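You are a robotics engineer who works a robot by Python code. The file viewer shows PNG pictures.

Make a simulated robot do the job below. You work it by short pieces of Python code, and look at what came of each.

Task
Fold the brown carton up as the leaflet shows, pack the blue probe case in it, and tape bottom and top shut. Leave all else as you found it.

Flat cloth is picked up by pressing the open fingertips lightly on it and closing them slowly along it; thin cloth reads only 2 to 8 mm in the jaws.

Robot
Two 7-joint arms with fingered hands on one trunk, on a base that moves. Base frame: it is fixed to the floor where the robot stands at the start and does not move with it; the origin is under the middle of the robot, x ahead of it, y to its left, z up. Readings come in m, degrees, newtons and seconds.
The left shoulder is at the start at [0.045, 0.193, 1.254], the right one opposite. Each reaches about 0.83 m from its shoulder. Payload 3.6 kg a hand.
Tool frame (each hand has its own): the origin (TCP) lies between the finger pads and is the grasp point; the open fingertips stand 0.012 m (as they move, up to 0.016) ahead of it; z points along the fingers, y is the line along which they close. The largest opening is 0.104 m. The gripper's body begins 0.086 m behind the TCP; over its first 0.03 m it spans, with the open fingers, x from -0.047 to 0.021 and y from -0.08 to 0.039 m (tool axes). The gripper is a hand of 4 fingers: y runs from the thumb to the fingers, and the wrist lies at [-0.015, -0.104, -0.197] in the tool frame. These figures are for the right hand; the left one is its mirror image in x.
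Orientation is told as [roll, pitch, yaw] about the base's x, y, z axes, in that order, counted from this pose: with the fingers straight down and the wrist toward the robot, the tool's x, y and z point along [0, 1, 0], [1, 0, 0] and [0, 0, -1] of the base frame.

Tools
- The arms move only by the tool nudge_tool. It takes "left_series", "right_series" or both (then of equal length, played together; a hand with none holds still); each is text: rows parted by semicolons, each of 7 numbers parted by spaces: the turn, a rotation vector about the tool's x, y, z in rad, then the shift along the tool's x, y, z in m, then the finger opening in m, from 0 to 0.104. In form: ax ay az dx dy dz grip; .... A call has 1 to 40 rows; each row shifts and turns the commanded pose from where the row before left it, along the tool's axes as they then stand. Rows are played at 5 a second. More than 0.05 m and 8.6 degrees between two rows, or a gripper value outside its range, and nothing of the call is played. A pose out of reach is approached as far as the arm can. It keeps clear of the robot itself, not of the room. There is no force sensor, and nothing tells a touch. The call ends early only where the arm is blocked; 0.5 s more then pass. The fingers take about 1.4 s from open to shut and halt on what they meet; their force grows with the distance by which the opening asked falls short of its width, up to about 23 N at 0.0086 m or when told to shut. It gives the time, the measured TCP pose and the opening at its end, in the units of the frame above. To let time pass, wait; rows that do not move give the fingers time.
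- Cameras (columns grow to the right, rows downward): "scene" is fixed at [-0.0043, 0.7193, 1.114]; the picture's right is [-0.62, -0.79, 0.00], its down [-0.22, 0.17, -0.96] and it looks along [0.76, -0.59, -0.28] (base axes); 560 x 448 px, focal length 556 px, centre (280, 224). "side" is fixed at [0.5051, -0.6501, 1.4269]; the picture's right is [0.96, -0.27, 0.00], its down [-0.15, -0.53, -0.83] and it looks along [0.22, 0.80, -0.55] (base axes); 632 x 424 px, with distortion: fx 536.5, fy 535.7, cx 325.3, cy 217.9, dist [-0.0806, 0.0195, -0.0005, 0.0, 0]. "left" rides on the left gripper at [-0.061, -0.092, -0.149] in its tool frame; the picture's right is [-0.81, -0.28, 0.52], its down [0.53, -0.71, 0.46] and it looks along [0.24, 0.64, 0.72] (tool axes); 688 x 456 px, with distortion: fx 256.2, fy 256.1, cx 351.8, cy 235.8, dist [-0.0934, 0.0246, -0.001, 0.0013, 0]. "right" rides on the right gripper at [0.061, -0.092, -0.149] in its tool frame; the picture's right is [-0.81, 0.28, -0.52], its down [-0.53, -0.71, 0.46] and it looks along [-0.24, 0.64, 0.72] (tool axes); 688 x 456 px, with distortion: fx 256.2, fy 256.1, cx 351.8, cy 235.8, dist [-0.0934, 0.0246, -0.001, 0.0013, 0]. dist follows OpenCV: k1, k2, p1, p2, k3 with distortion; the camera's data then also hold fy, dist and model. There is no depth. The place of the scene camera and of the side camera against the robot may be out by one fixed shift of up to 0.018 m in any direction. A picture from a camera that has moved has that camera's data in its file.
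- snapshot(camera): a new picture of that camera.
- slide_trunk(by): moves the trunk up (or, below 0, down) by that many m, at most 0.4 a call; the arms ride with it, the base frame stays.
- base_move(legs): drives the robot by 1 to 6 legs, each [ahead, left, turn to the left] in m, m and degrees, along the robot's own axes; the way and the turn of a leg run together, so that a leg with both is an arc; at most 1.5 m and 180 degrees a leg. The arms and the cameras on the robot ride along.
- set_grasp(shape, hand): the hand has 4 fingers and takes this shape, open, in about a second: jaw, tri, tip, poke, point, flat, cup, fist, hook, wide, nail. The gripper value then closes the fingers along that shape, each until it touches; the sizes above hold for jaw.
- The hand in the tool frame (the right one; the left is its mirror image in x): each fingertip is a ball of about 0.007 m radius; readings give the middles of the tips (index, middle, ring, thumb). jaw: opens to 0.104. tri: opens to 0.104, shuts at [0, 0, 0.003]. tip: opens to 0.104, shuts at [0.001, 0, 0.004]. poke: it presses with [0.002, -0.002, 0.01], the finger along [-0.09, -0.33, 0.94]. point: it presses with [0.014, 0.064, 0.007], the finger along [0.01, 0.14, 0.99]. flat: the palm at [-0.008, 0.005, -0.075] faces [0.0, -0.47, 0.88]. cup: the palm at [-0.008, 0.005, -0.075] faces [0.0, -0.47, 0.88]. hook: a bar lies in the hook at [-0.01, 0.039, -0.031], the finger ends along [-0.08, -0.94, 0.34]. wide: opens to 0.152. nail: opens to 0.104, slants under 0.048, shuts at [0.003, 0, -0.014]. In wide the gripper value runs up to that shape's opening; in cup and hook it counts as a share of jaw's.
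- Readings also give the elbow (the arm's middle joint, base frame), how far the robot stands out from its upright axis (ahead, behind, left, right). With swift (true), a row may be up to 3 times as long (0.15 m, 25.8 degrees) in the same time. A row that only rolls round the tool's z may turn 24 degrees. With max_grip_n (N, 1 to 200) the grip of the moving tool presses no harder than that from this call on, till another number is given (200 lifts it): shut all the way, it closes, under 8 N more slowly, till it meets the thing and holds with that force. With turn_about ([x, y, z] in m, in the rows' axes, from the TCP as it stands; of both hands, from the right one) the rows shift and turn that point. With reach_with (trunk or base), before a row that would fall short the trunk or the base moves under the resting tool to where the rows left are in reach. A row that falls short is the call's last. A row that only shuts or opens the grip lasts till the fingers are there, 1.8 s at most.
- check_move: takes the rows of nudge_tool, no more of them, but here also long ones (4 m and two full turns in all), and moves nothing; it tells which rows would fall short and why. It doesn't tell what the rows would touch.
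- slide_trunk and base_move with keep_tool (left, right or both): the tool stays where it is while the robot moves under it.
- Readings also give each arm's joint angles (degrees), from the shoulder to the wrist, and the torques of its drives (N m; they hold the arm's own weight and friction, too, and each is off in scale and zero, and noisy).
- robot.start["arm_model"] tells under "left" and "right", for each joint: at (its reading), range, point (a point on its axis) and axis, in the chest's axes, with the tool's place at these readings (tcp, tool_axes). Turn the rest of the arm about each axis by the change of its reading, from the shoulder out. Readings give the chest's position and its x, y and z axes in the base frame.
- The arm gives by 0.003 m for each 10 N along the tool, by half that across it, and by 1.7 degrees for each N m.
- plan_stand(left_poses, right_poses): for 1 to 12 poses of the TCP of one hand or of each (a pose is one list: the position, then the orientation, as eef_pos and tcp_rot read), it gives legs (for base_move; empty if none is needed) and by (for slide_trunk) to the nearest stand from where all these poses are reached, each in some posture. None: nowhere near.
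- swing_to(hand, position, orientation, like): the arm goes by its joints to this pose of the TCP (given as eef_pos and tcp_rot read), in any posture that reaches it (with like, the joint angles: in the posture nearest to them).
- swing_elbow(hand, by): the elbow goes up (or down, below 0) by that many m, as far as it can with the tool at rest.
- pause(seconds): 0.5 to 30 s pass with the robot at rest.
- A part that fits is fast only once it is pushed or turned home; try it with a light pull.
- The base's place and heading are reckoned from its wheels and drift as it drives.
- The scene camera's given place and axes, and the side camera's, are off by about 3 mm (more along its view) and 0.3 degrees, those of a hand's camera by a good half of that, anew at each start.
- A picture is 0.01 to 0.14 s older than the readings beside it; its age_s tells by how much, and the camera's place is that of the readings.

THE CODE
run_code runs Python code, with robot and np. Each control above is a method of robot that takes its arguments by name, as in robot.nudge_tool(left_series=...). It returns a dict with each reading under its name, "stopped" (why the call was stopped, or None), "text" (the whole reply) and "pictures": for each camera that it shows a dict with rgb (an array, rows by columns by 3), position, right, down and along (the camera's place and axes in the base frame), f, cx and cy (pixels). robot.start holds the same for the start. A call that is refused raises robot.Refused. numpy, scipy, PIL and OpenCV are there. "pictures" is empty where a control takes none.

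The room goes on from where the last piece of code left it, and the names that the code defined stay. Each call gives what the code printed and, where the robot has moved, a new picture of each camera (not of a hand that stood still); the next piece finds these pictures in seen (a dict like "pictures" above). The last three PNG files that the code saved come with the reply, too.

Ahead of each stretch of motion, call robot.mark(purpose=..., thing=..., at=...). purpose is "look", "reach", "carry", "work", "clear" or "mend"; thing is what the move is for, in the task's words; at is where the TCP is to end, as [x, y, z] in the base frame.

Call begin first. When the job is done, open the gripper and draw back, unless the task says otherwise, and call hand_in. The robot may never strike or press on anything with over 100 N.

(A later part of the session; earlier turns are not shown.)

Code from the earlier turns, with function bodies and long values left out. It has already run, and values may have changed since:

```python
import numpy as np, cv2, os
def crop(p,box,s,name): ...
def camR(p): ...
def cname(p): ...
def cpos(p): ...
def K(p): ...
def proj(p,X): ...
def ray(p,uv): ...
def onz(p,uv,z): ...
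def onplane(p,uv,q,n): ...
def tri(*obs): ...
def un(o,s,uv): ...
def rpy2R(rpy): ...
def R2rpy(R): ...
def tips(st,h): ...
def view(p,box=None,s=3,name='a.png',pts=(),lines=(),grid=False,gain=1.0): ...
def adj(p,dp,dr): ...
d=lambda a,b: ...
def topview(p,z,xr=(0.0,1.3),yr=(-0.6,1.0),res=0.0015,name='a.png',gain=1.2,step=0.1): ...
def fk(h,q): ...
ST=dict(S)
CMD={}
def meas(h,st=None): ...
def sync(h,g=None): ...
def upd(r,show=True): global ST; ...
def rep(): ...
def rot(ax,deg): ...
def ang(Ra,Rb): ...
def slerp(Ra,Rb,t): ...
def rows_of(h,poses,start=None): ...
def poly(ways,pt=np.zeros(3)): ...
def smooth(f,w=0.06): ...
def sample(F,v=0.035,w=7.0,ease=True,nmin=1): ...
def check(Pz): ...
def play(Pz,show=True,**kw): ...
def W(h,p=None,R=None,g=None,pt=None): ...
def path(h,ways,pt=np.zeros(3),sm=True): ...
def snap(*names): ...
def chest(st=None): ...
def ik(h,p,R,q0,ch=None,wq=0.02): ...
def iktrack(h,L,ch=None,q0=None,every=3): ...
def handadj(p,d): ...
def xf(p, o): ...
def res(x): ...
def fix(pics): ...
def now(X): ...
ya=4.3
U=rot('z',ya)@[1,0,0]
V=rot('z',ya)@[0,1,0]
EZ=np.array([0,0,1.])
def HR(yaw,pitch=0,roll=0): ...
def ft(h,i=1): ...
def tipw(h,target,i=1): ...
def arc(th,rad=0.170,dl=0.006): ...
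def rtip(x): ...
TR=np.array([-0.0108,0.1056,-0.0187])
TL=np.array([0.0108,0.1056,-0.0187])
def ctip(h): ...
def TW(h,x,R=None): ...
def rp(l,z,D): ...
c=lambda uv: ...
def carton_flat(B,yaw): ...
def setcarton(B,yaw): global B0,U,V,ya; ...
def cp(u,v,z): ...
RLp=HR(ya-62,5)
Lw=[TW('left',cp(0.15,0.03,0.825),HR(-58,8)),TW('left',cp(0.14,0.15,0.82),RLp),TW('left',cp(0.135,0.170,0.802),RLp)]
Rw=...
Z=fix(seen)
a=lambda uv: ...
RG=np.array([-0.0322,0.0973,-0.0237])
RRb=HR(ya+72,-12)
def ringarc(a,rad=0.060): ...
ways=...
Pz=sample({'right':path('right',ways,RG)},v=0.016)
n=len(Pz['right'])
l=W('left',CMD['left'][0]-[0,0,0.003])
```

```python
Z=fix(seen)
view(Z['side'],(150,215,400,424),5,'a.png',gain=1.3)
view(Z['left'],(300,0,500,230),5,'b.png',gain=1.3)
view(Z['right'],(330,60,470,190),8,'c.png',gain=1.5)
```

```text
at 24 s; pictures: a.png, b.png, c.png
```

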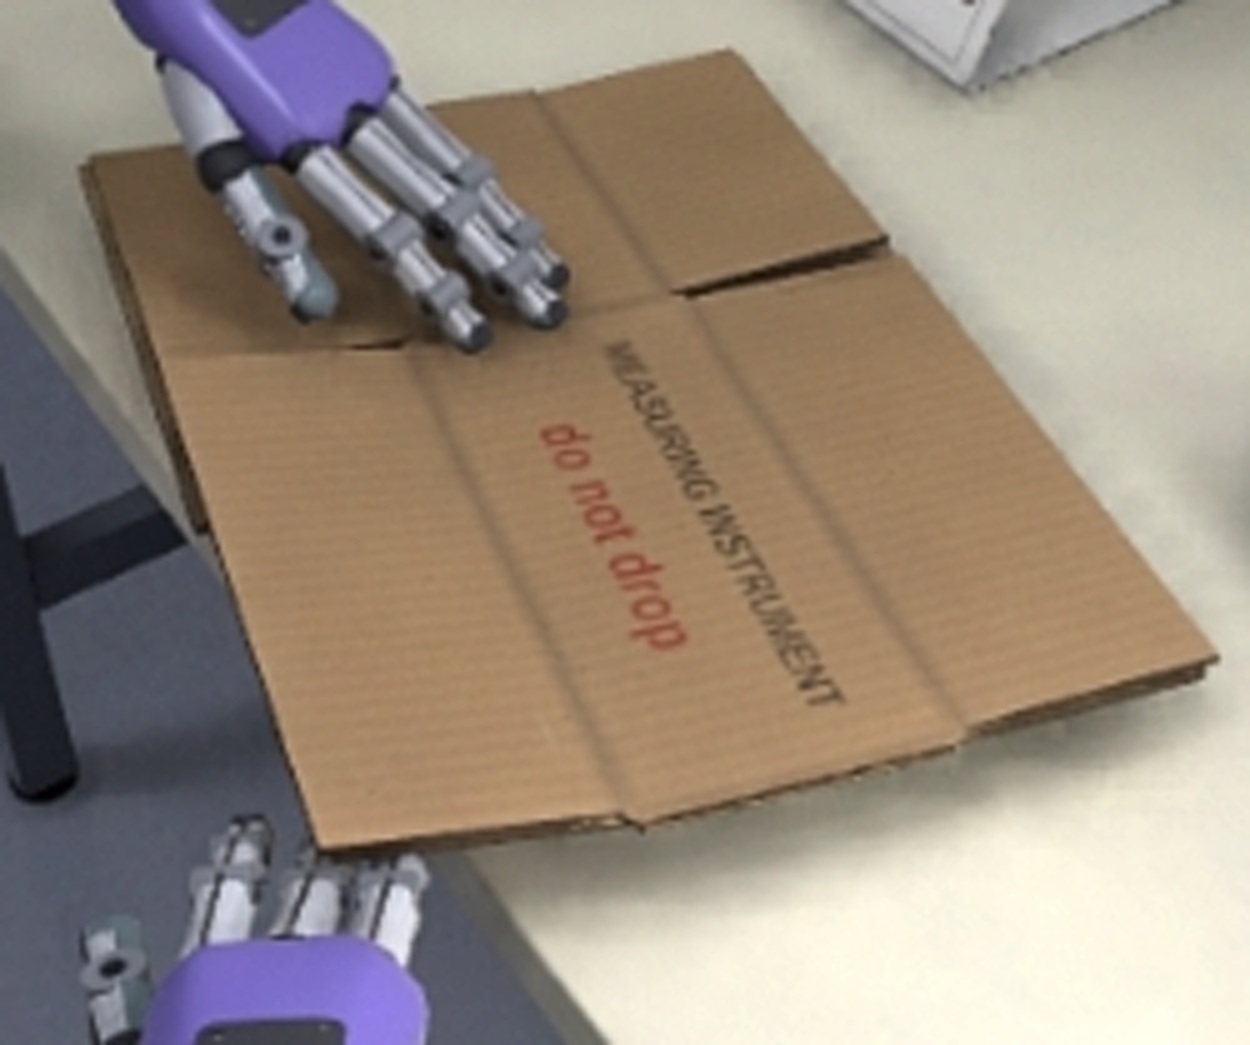

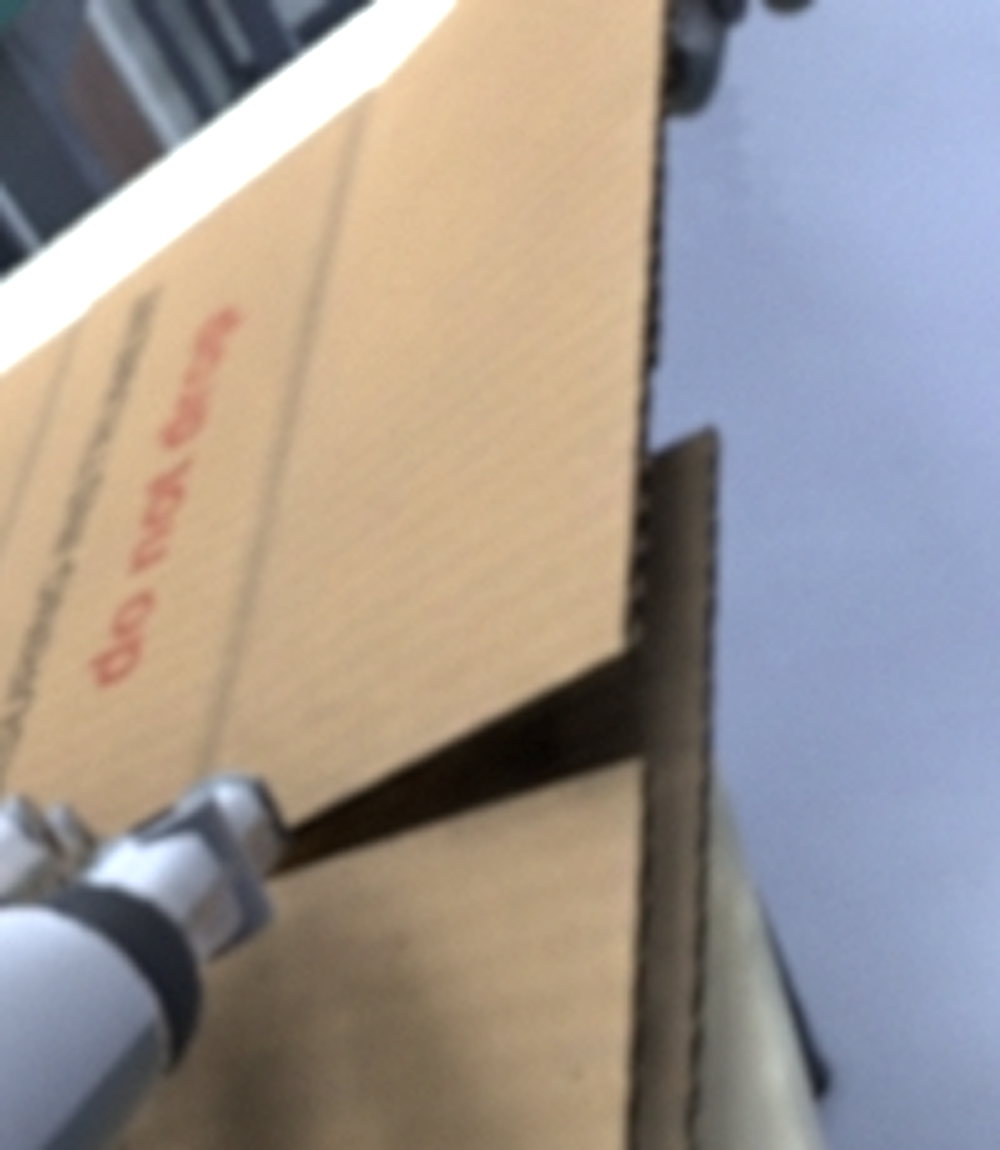

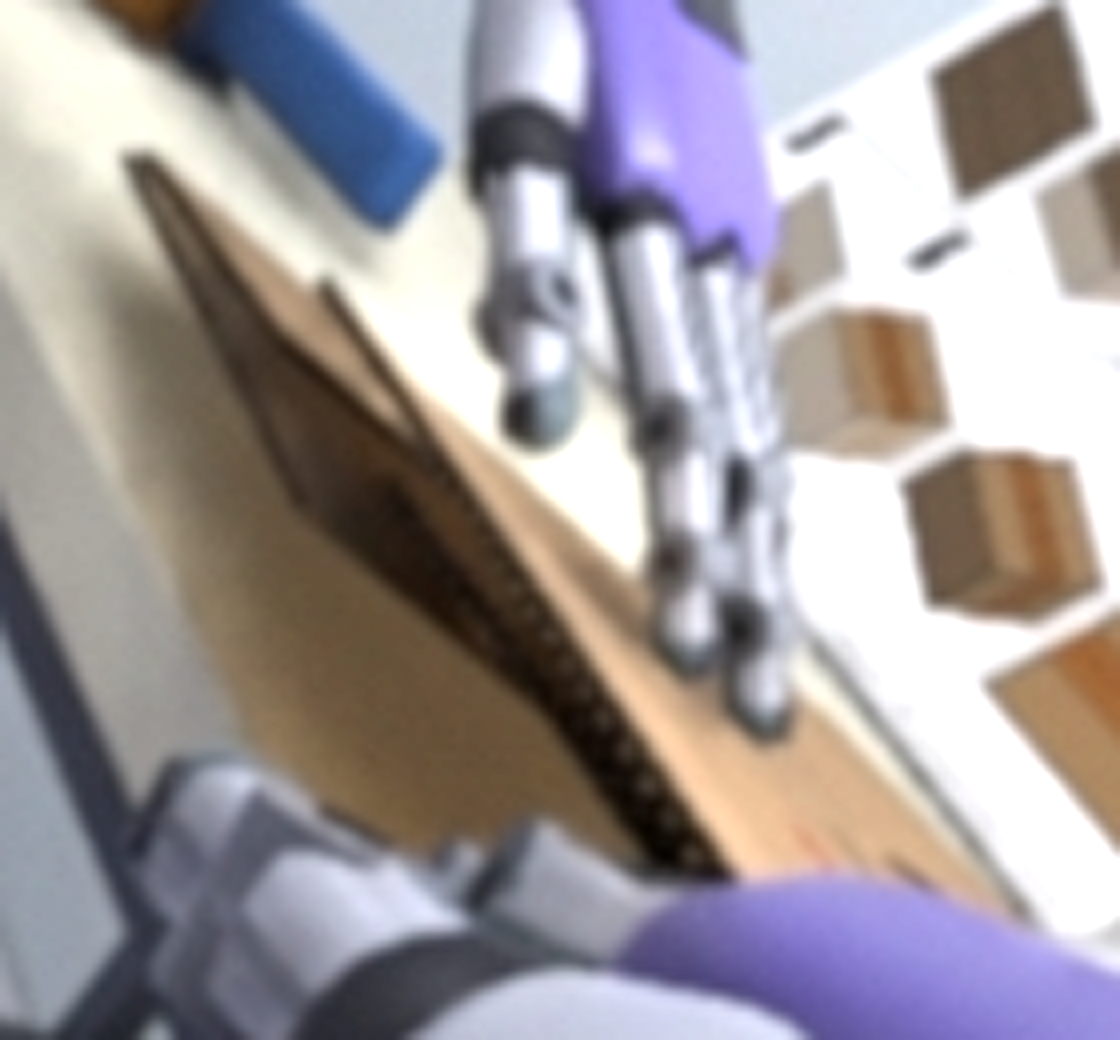

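```python
ways=[W('right',ringarc(a),RRb,pt=RG) for a in(30,15,0,-15)]+[W('right',cp(0.028,0.38,0.760),RRb,pt=RG)]
Pz=sample({'right':path('right',ways,RG)},v=0.018)
robot.mark(purpose='mend',thing='brown carton',at=list(map(float,Pz['right'][-1][0])))
play(Pz)
for h in('left','right'): print(tips(ST,h),ST[h+'_fingertips'],ST[h+'_joint torques'])
Z=snap()
view(Z['side'],(150,215,400,424),5,'a.png',gain=1.3)
view(Z['left'],(300,0,500,230),5,'b.png',gain=1.3)
view(Z['right'],(330,40,470,190),7,'c.png',gain=1.5)
```

```text
t 25.4
left [0.5015 0.1462 0.7842] [  0.5   2.2 -48.7] err mm [ 4.  -1.4  7.6] deg [-1.8 -2.2  0.8] gap 0.0959 q [17.7, 17.9, -27.1, 112.0, 31.0, -70.7, -28.1]
right [ 0.4501 -0.2351  0.717 ] [ -0.4 -12.   80.5] err mm [-2.2 -0.   0.4] deg [-0.1 -0.4  0.2] gap 0.0 q [-8.8, 37.0, 11.9, 85.3, 95.3, -69.9, -104.9]
[[0.5558 0.0662 0.8052]
 [0.5776 0.0742 0.7975]
 [0.5918 0.0934 0.8049]
 [0.5095 0.0769 0.8288]] [[-0.0118, 0.0951, -0.0248], [0.0098, 0.1037, -0.0172], [0.0332, 0.0984, -0.0242], [-0.0393, 0.0556, -0.0471]] [0.4, 2.54, -0.55, 0.5, -0.16, -2.2, -0.12]
[[ 0.4528 -0.1456  0.7613]
 [ 0.4761 -0.1401  0.7538]
 [ 0.4973 -0.1491  0.7699]
 [ 0.4182 -0.1822  0.7741]] [[0.0119, 0.096, -0.025], [-0.0101, 0.1035, -0.0156], [-0.0326, 0.1016, -0.0323], [0.0399, 0.0578, -0.0464]] [2.53, 7.8, 2.44, 7.76, 2.3, -0.04, 0.22]
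at 25 s; pictures: scene, right, left, side, a.png, b.png, c.png
```

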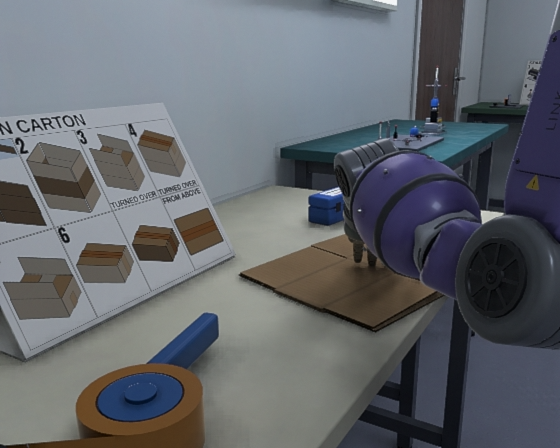

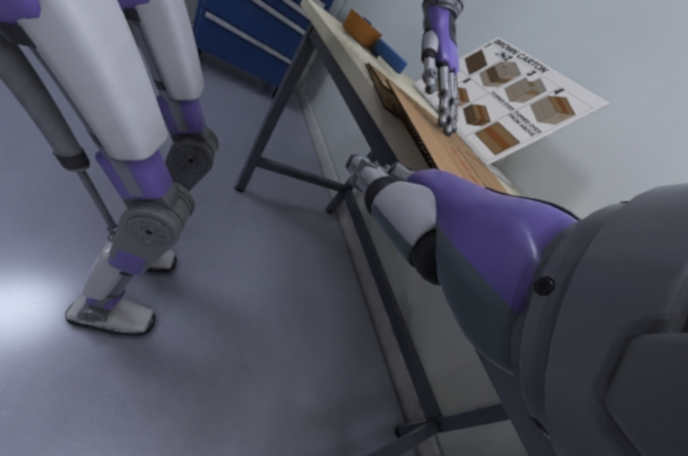

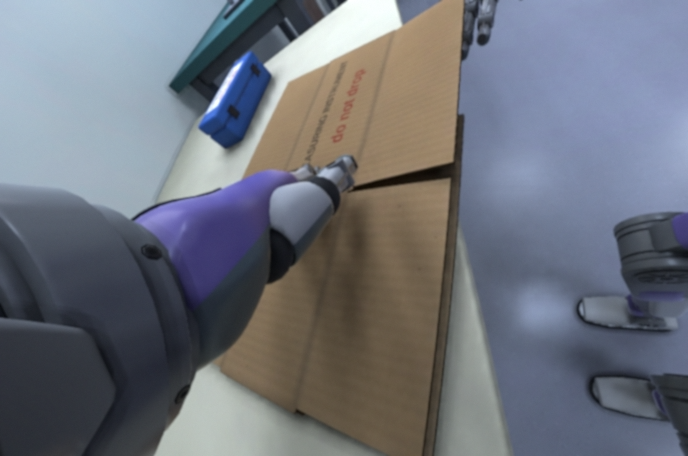

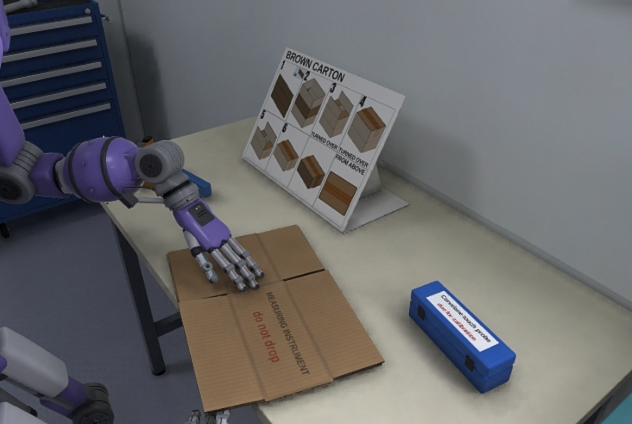

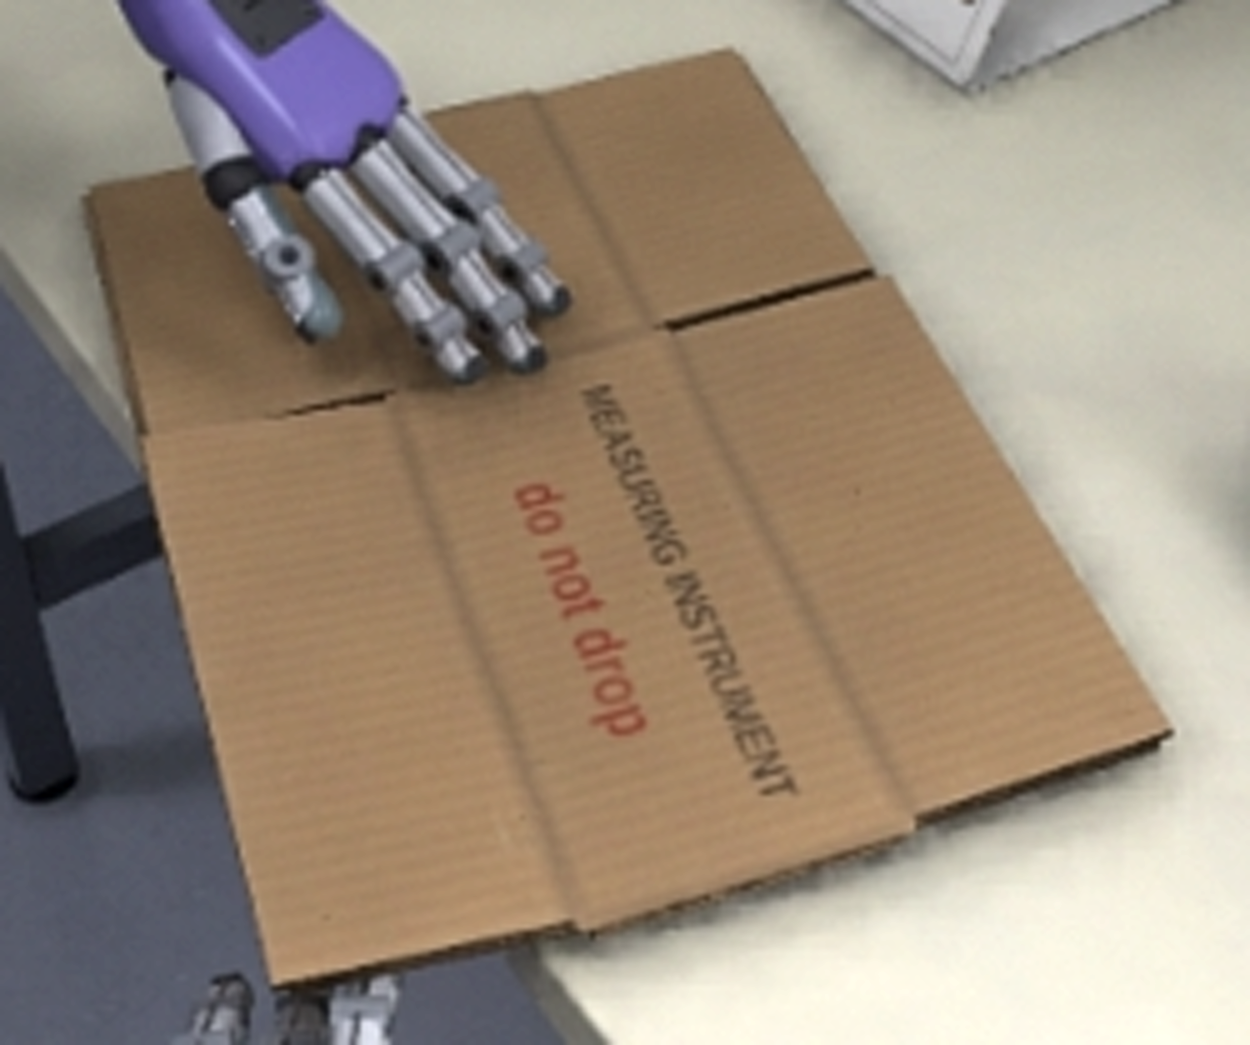

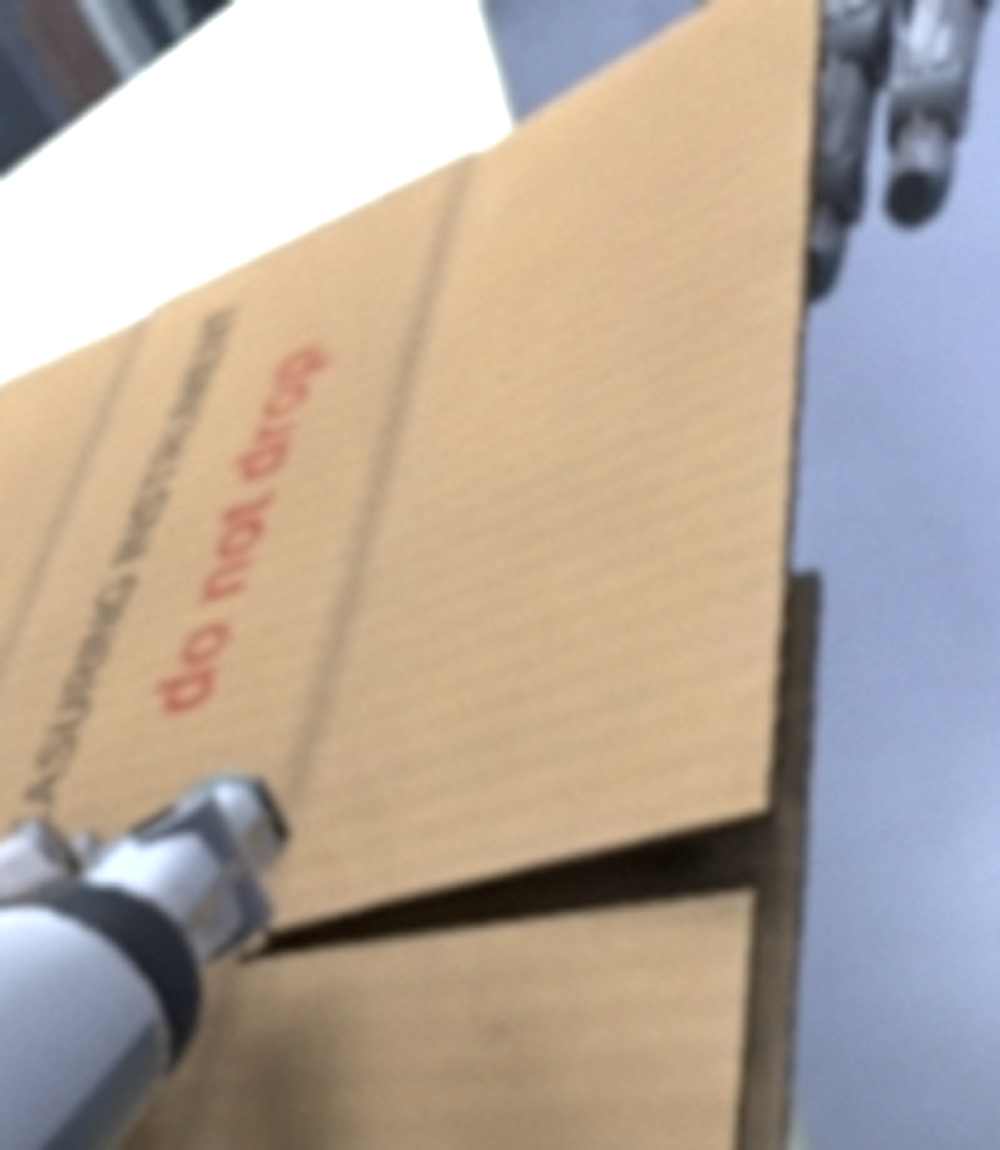

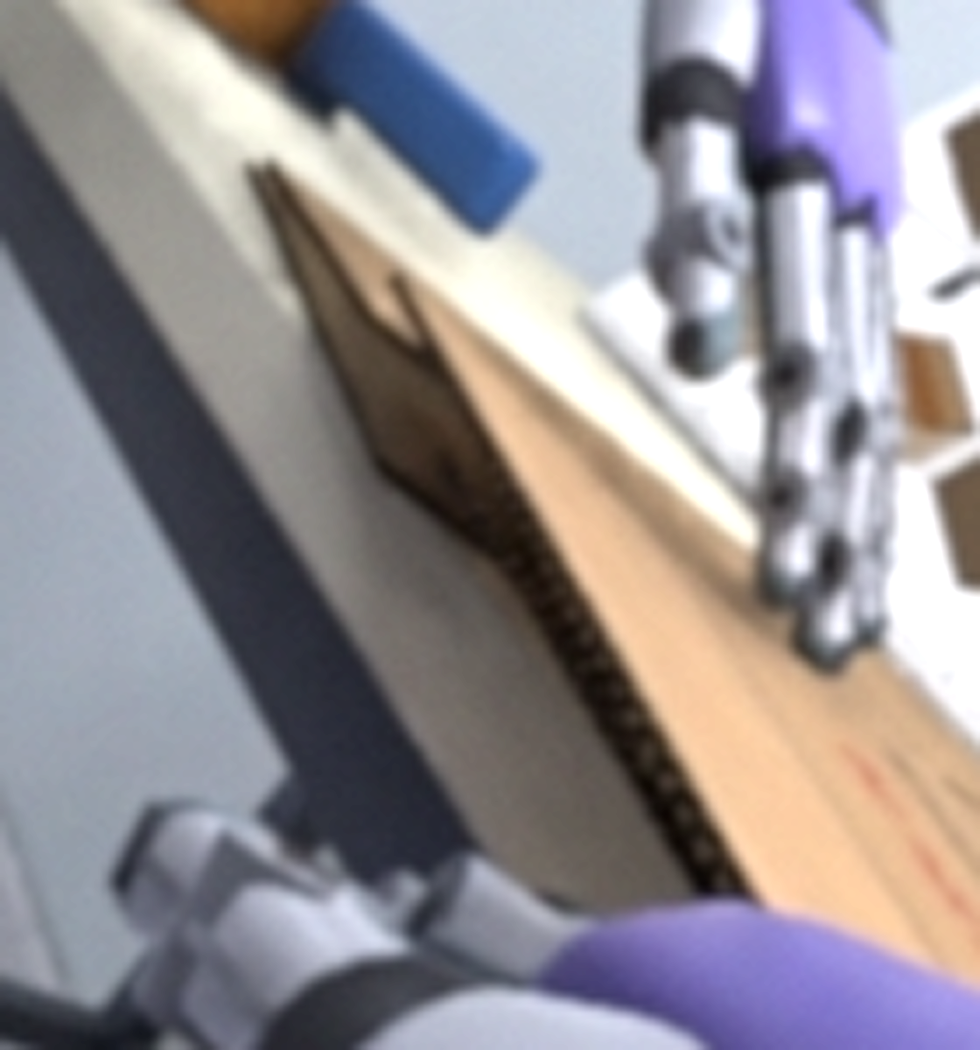

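```python
a=lambda uv:(Z['side'],un((150,215),5,uv))
rn=onz(*a((585,932)),0.789);rf=onz(*a((917,825)),0.789);D=onz(*a((1172,733)),0.79);A=onz(*a((735,48)),0.787)
print(rn,rf,D,A)
d=D-A;yaw=np.degrees(np.arctan2(d[1],d[0]))+90-0.45;print(yaw)
setcarton((0,0),yaw);B=rn-U*0.085+V*0.41;setcarton(B,yaw);print(B0,cp(0.267,0.003,0.787),cp(0.27,0.407,0.79))
RLq=HR(ya-80,25)
l0=ctip('left')
Lw=[TW('left',l0+[0,0,0.03]),TW('left',cp(0.115,0.28,0.83),HR(ya-74,18)),TW('left',cp(0.112,0.335,0.812),RLq),TW('left',cp(0.112,0.335,0.797),RLq)]
RRb=HR(ya+72,-12)
Pz=sample({'left':path('left',Lw,TL),'right':path('right',[W('right',cp(0.019,0.385,0.750),RRb,pt=RG)],RG)},v=0.03)
Pz['left']+=[TW('left',cp(0.112,0.335,z),RLq) for z in(0.788,0.780)];Pz['right']+=[Pz['right'][-1]]*2
check(Pz);iktrack('left',Pz['left'])
robot.mark(purpose='reach',thing='brown carton',at=list(map(float,Pz['left'][-1][0])))
play(Pz)
for h in('left','right'): print(tips(ST,h),ST[h+'_fingertips'],ST[h+'_joint torques'])
```

```text
[ 0.5572 -0.1656  0.789 ] [ 0.658  -0.1527  0.789 ] [ 0.7419 -0.1398  0.79  ] [0.6936 0.2579 0.787 ]
6.479043223560299
[0.4265 0.2322 0.    ] [0.6921 0.2593 0.787 ] [ 0.7407 -0.1418  0.79  ]
10 rows; check: every row is in reach
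left fingertips at the last pose, as now bent (base frame): [[0.551, -0.089, 0.789], [0.574, -0.087, 0.78], [0.595, -0.078, 0.788], [0.517, -0.071, 0.826]]
right fingertips at the last pose, as now bent (base frame): [[0.444, -0.14, 0.751], [0.467, -0.136, 0.743], [0.489, -0.145, 0.76], [0.408, -0.176, 0.765]]
left 0 [ 19.  18. -28. 113.  30. -75. -27.] err 0.0 elbow [0.19 0.33 0.95] wrist [0.45 0.22 1.  ]
left 3 [ 34.   8. -39. 108.  27. -93. -26.] err 0.0 elbow [0.27 0.29 0.96] wrist [0.5  0.14 1.05]
left 6 [ 46.  -6. -50.  88.  23. -99. -28.] err 0.0 elbow [0.34 0.21 0.99] wrist [0.55 0.03 1.06]
left 9 [ 45.  -6. -51.  83.  22. -94. -29.] err 0.0 elbow [0.33 0.21 0.99] wrist [0.55 0.02 1.03]
t 27.9
left [0.5364 0.0048 0.8158] [  0.5  22.1 -73.5] err mm [ 0.6 -3.4  8.1] deg [-2.7 -1.3 -0.2] gap 0.0959 q [51.4, -0.3, -59.4, 86.2, 33.2, -88.7, -21.6]
right [ 0.4382 -0.2289  0.706 ] [  0.1 -12.1  78.5] err mm [-1.   1.3 -0.6] deg [0.1 0.1 0. ] gap 0.0 q [-10.5, 35.2, 12.2, 85.3, 95.1, -68.3, -105.4]
[[ 0.5527 -0.0926  0.8017]
 [ 0.5772 -0.0953  0.794 ]
 [ 0.5965 -0.0821  0.8015]
 [ 0.518  -0.0727  0.8382]] [[-0.0118, 0.0961, -0.0239], [0.0109, 0.1079, -0.0202], [0.0332, 0.0984, -0.0242], [-0.0393, 0.0556, -0.0471]] [5.26, -2.88, 0.74, 0.73, -0.11, -0.03, 0.09]
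[[ 0.4443 -0.1397  0.7506]
 [ 0.4676 -0.135   0.7429]
 [ 0.4891 -0.1474  0.7487]
 [ 0.4085 -0.1751  0.7636]] [[0.0119, 0.096, -0.025], [-0.0101, 0.1035, -0.0156], [-0.0336, 0.097, -0.0229], [0.0399, 0.0578, -0.0464]] [0.43, 7.38, 2.0, 6.75, 1.55, -0.69, 0.03]
at 28 s; pictures: scene, right, left, side
```

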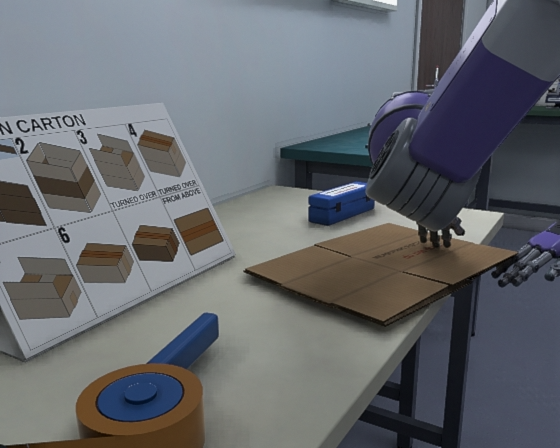

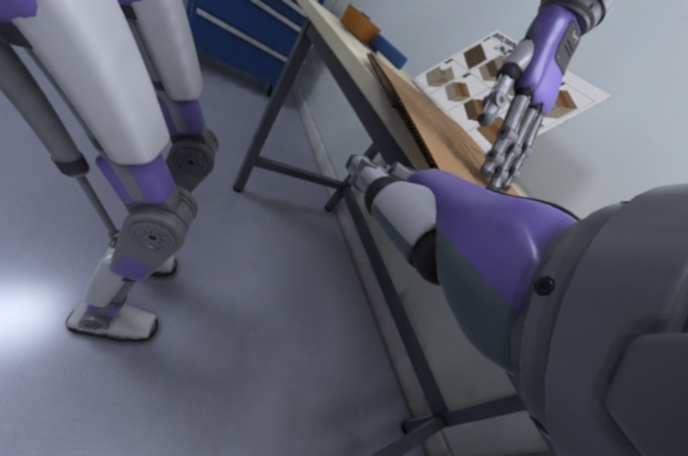

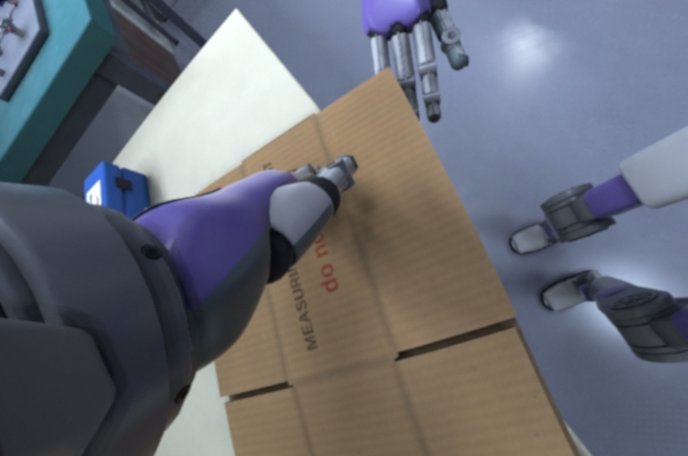

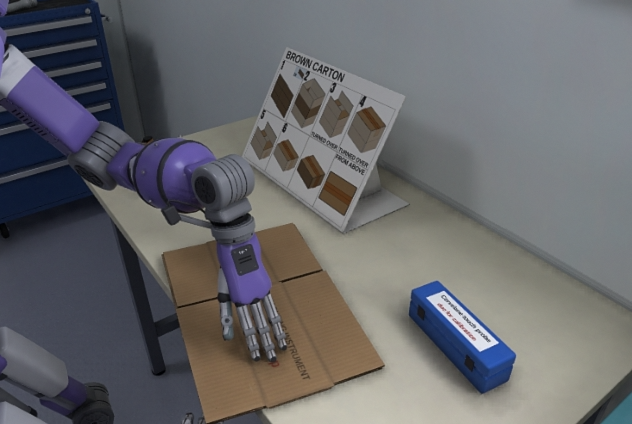

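```python
def ringarc(a,rad=0.066): t=np.radians(a);return cp(0.085-rad*np.cos(t),0.377,0.783+rad*np.sin(t))
ways=[W('right',ringarc(a),RRb,pt=RG) for a in(-20,-8,4,16,28)]
lw=[TW('left',cp(0.112,0.335,z),RLq) for z in(0.778,0.774,0.771,0.769,0.768)]
Pz=sample({'right':path('right',ways,RG),'left':path('left',lw,TL)},v=0.013)
robot.mark(purpose='work',thing='brown carton',at=list(map(float,Pz['right'][-1][0])))
play(Pz)
for h in('left','right'): print(tips(ST,h),ST[h+'_fingertips'],ST[h+'_joint torques'])
```

```text
t 29.9
left [0.5416 0.0022 0.8152] [  1.2  16.6 -73. ] err mm [ 5.8 -6.  19.5] deg [-7.7 -3.5  0.1] gap 0.0 q [49.7, 2.0, -57.6, 88.7, 34.3, -84.0, -23.1]
right [ 0.4392 -0.2266  0.7602] [  2.  -10.2  77.1] err mm [ -6.8  -5.2 -10.4] deg [-1.3  2.3 -1. ] gap 0.0 q [-16.4, 38.9, 16.4, 98.5, 94.0, -68.3, -92.5]
[[ 0.5605 -0.1004  0.8139]
 [ 0.5868 -0.1053  0.8101]
 [ 0.6019 -0.084   0.8112]
 [ 0.5225 -0.0732  0.8437]] [[-0.0113, 0.0997, -0.0286], [0.0124, 0.1126, -0.028], [0.033, 0.097, -0.0241], [-0.0393, 0.0556, -0.0471]] [-4.15, 1.58, -6.44, -7.0, -0.77, -2.33, -0.1]
[[ 0.4485 -0.1364  0.8022]
 [ 0.4711 -0.1338  0.7906]
 [ 0.4899 -0.1497  0.7913]
 [ 0.4127 -0.1709  0.8174]] [[0.0119, 0.096, -0.025], [-0.0099, 0.1014, -0.013], [-0.0317, 0.0904, -0.0165], [0.0399, 0.0578, -0.0464]] [9.71, 5.98, 3.62, 20.82, 9.32, -0.54, -0.72]
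at 30 s; pictures: scene, right, left, side
```

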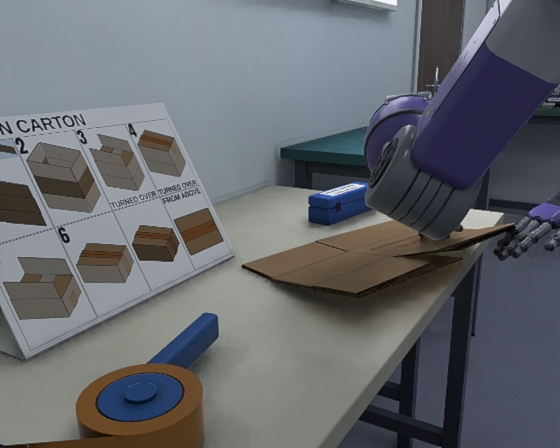

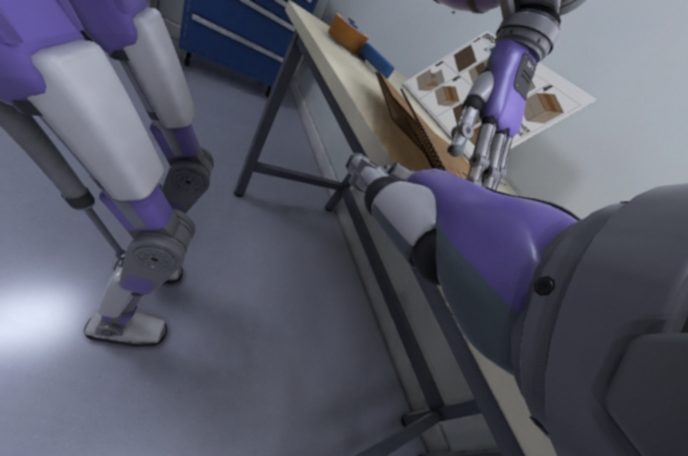

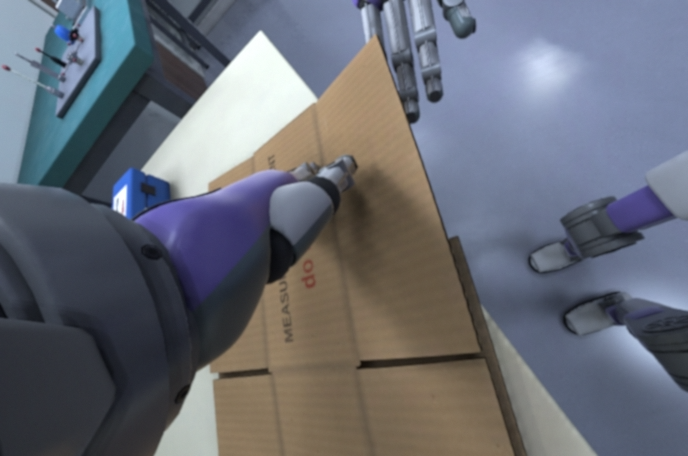

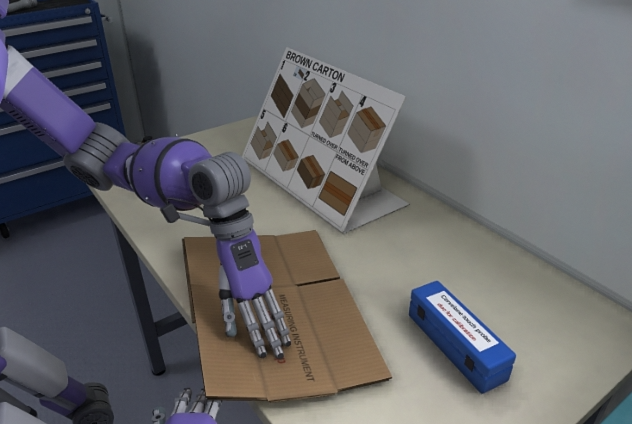

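```python
ways=[W('right',ringarc(a),RRb,pt=RG) for a in(10,-10,-28)]
lw=[TW('left',cp(0.112,0.335,z),RLq) for z in(0.772,0.778,0.786)]
P1=sample({'right':path('right',ways,RG),'left':path('left',lw,TL)},v=0.018)
robot.mark(purpose='mend',thing='brown carton',at=list(map(float,P1['right'][-1][0])))
play(P1,False)
RLb=HR(ya-75,20);RRw=HR(ya+48,-15)
lw=[TW('left',cp(0.115,0.333,0.825),RLq),TW('left',cp(0.24,0.25,0.84),RLb),TW('left',cp(0.315,0.21,0.825),RLb)]
rw=[W('right',cp(-0.025,0.37,0.752),RRb,pt=RG),W('right',cp(-0.04,0.29,0.775),HR(ya+58,-15),pt=RG),W('right',cp(-0.035,0.235,0.787),RRw,pt=RG)]
Pz=sample({'right':path('right',rw,RG),'left':path('left',lw,TL)},v=0.03)
check(Pz);iktrack('right',Pz['right']);iktrack('left',Pz['left'])
f=path('right',rw+[W('right',cp(0.04,0.19,0.787),RRw,pt=RG)],RG);check(sample({'right':f}))
```

```text
10 rows; check: every row is in reach
left fingertips at the last pose, as now bent (base frame): [[0.739, 0.056, 0.834], [0.761, 0.065, 0.821], [0.781, 0.072, 0.833], [0.702, 0.074, 0.868]]
right fingertips at the last pose, as now bent (base frame): [[0.38, 0.02, 0.788], [0.404, 0.015, 0.78], [0.421, -0.003, 0.796], [0.332, 0.001, 0.799]]
right 0 [ -12.   34.   12.   88.   94.  -67. -104.] err 0.0 elbow [ 0.17 -0.34  1.02] wrist [ 0.42 -0.36  0.88]
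right 3 [ -25.   27.   15.  101.   91.  -59. -101.] err 0.0 elbow [ 0.1  -0.31  1.04] wrist [ 0.34 -0.32  0.88]
right 6 [-32.  17.  12. 112.  83. -50. -94.] err 0.0 elbow [ 0.05 -0.27  1.04] wrist [ 0.3  -0.26  0.89]
right 9 [-35.   6.   7. 119.  70. -42. -86.] err 0.0 elbow [ 0.02 -0.21  1.05] wrist [ 0.26 -0.19  0.9 ]
left 0 [ 53.  -1. -60.  86.  33. -93. -20.] err 0.0 elbow [0.36 0.24 1.  ] wrist [0.55 0.02 1.05]
left 3 [ 58.   2. -53.  84.  39. -93. -25.] err 0.0 elbow [0.38 0.27 1.02] wrist [0.59 0.08 1.08]
left 6 [ 64.   4. -47.  71.  44. -87. -36.] err 0.0 elbow [0.41 0.28 1.05] wrist [0.66 0.14 1.08]
left 9 [ 73.  -0. -44.  44.  47. -79. -51.] err 0.0 elbow [0.44 0.27 1.09] wrist [0.72 0.19 1.06]
10 rows; check: every row is in reach
right fingertips at the last pose, as now bent (base frame): [[0.45, 0.073, 0.788], [0.473, 0.068, 0.78], [0.49, 0.051, 0.796], [0.402, 0.054, 0.799]]
at 32 s; pictures: scene, right, left, side
```

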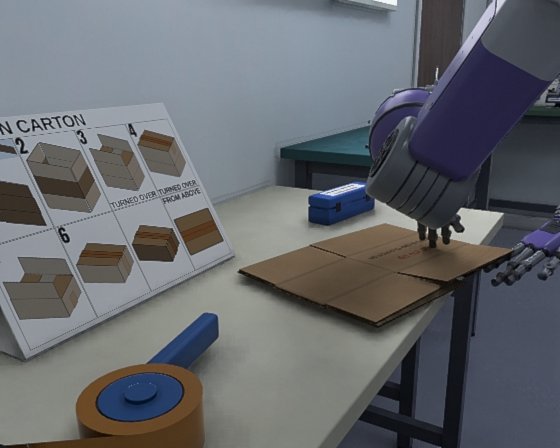

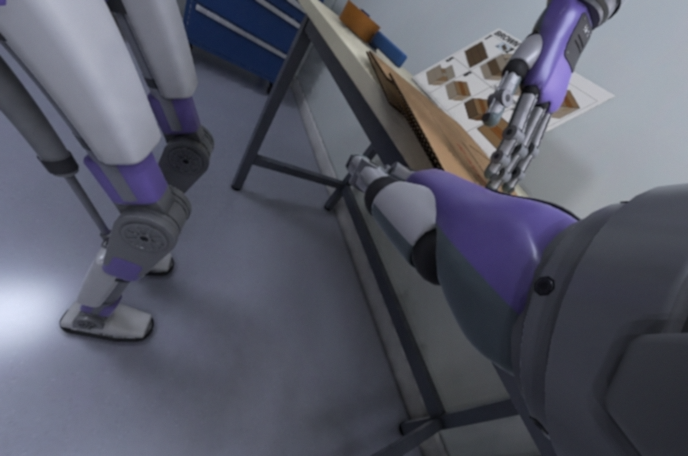

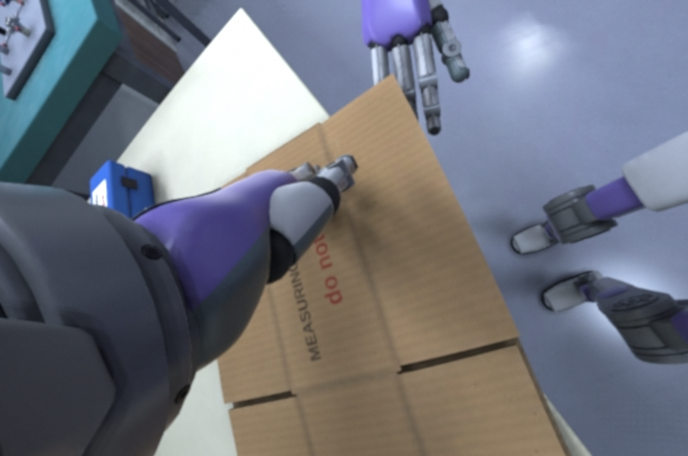

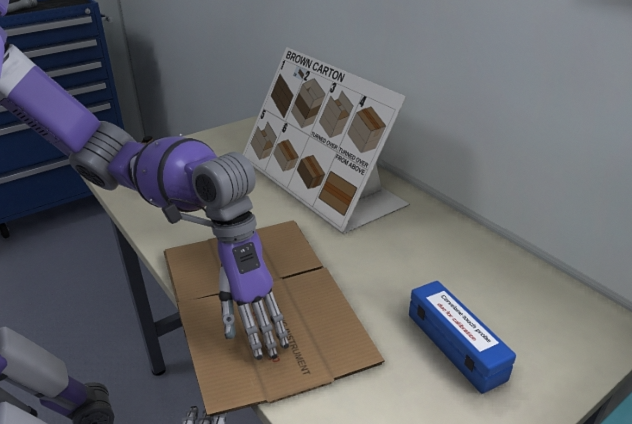

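```python
robot.mark(purpose='reach',thing='brown carton',at=list(map(float,Pz['right'][-1][0])))
play(Pz)
for h in('left','right'): print(tips(ST,h),ST[h+'_fingertips'],ST[h+'_joint torques'])
Z=snap()
view(Z['side'],(150,215,400,424),5,'a.png',gain=1.3)
view(Z['scene'],(230,200,530,340),4.2,'b.png',gain=1.4)
view(Z['right'],(220,30,500,230),4.5,'c.png',gain=1.3,pts=tips(ST,'right'))
```

```text
t 34.2
left [0.7128 0.1531 0.8444] [  0.   20.1 -68.6] err mm [-1.6 -0.3  0.9] deg [ 0.1  0.  -0.1] gap 0.0961 q [73.4, -0.2, -43.9, 45.1, 47.1, -79.2, -50.3]
right [ 0.3413 -0.0572  0.7394] [ -0.1 -15.   54.6] err mm [0.4 0.9 0.5] deg [-0.1 -0.1  0.1] gap 0.0 q [-35.9, 12.2, 2.6, 119.1, 70.7, -35.8, -82.8]
[[0.7378 0.057  0.8351]
 [0.7615 0.0581 0.8262]
 [0.7798 0.0726 0.8337]
 [0.7012 0.0751 0.8695]] [[-0.0118, 0.0958, -0.0252], [0.0107, 0.106, -0.0194], [0.033, 0.097, -0.0241], [-0.0393, 0.0556, -0.0471]] [15.96, -1.94, 3.4, 4.93, 0.33, 0.34, 0.13]
[[ 0.3815  0.02    0.7884]
 [ 0.4052  0.0148  0.7812]
 [ 0.4193 -0.0037  0.7883]
 [ 0.3341  0.0017  0.7991]] [[0.0119, 0.096, -0.025], [-0.0104, 0.1032, -0.0156], [-0.0326, 0.0984, -0.0242], [0.0399, 0.0578, -0.0464]] [-5.36, 0.93, -0.08, 6.77, 0.71, 0.02, 0.09]
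at 34 s; pictures: scene, right, left, side, a.png, b.png, c.png
```

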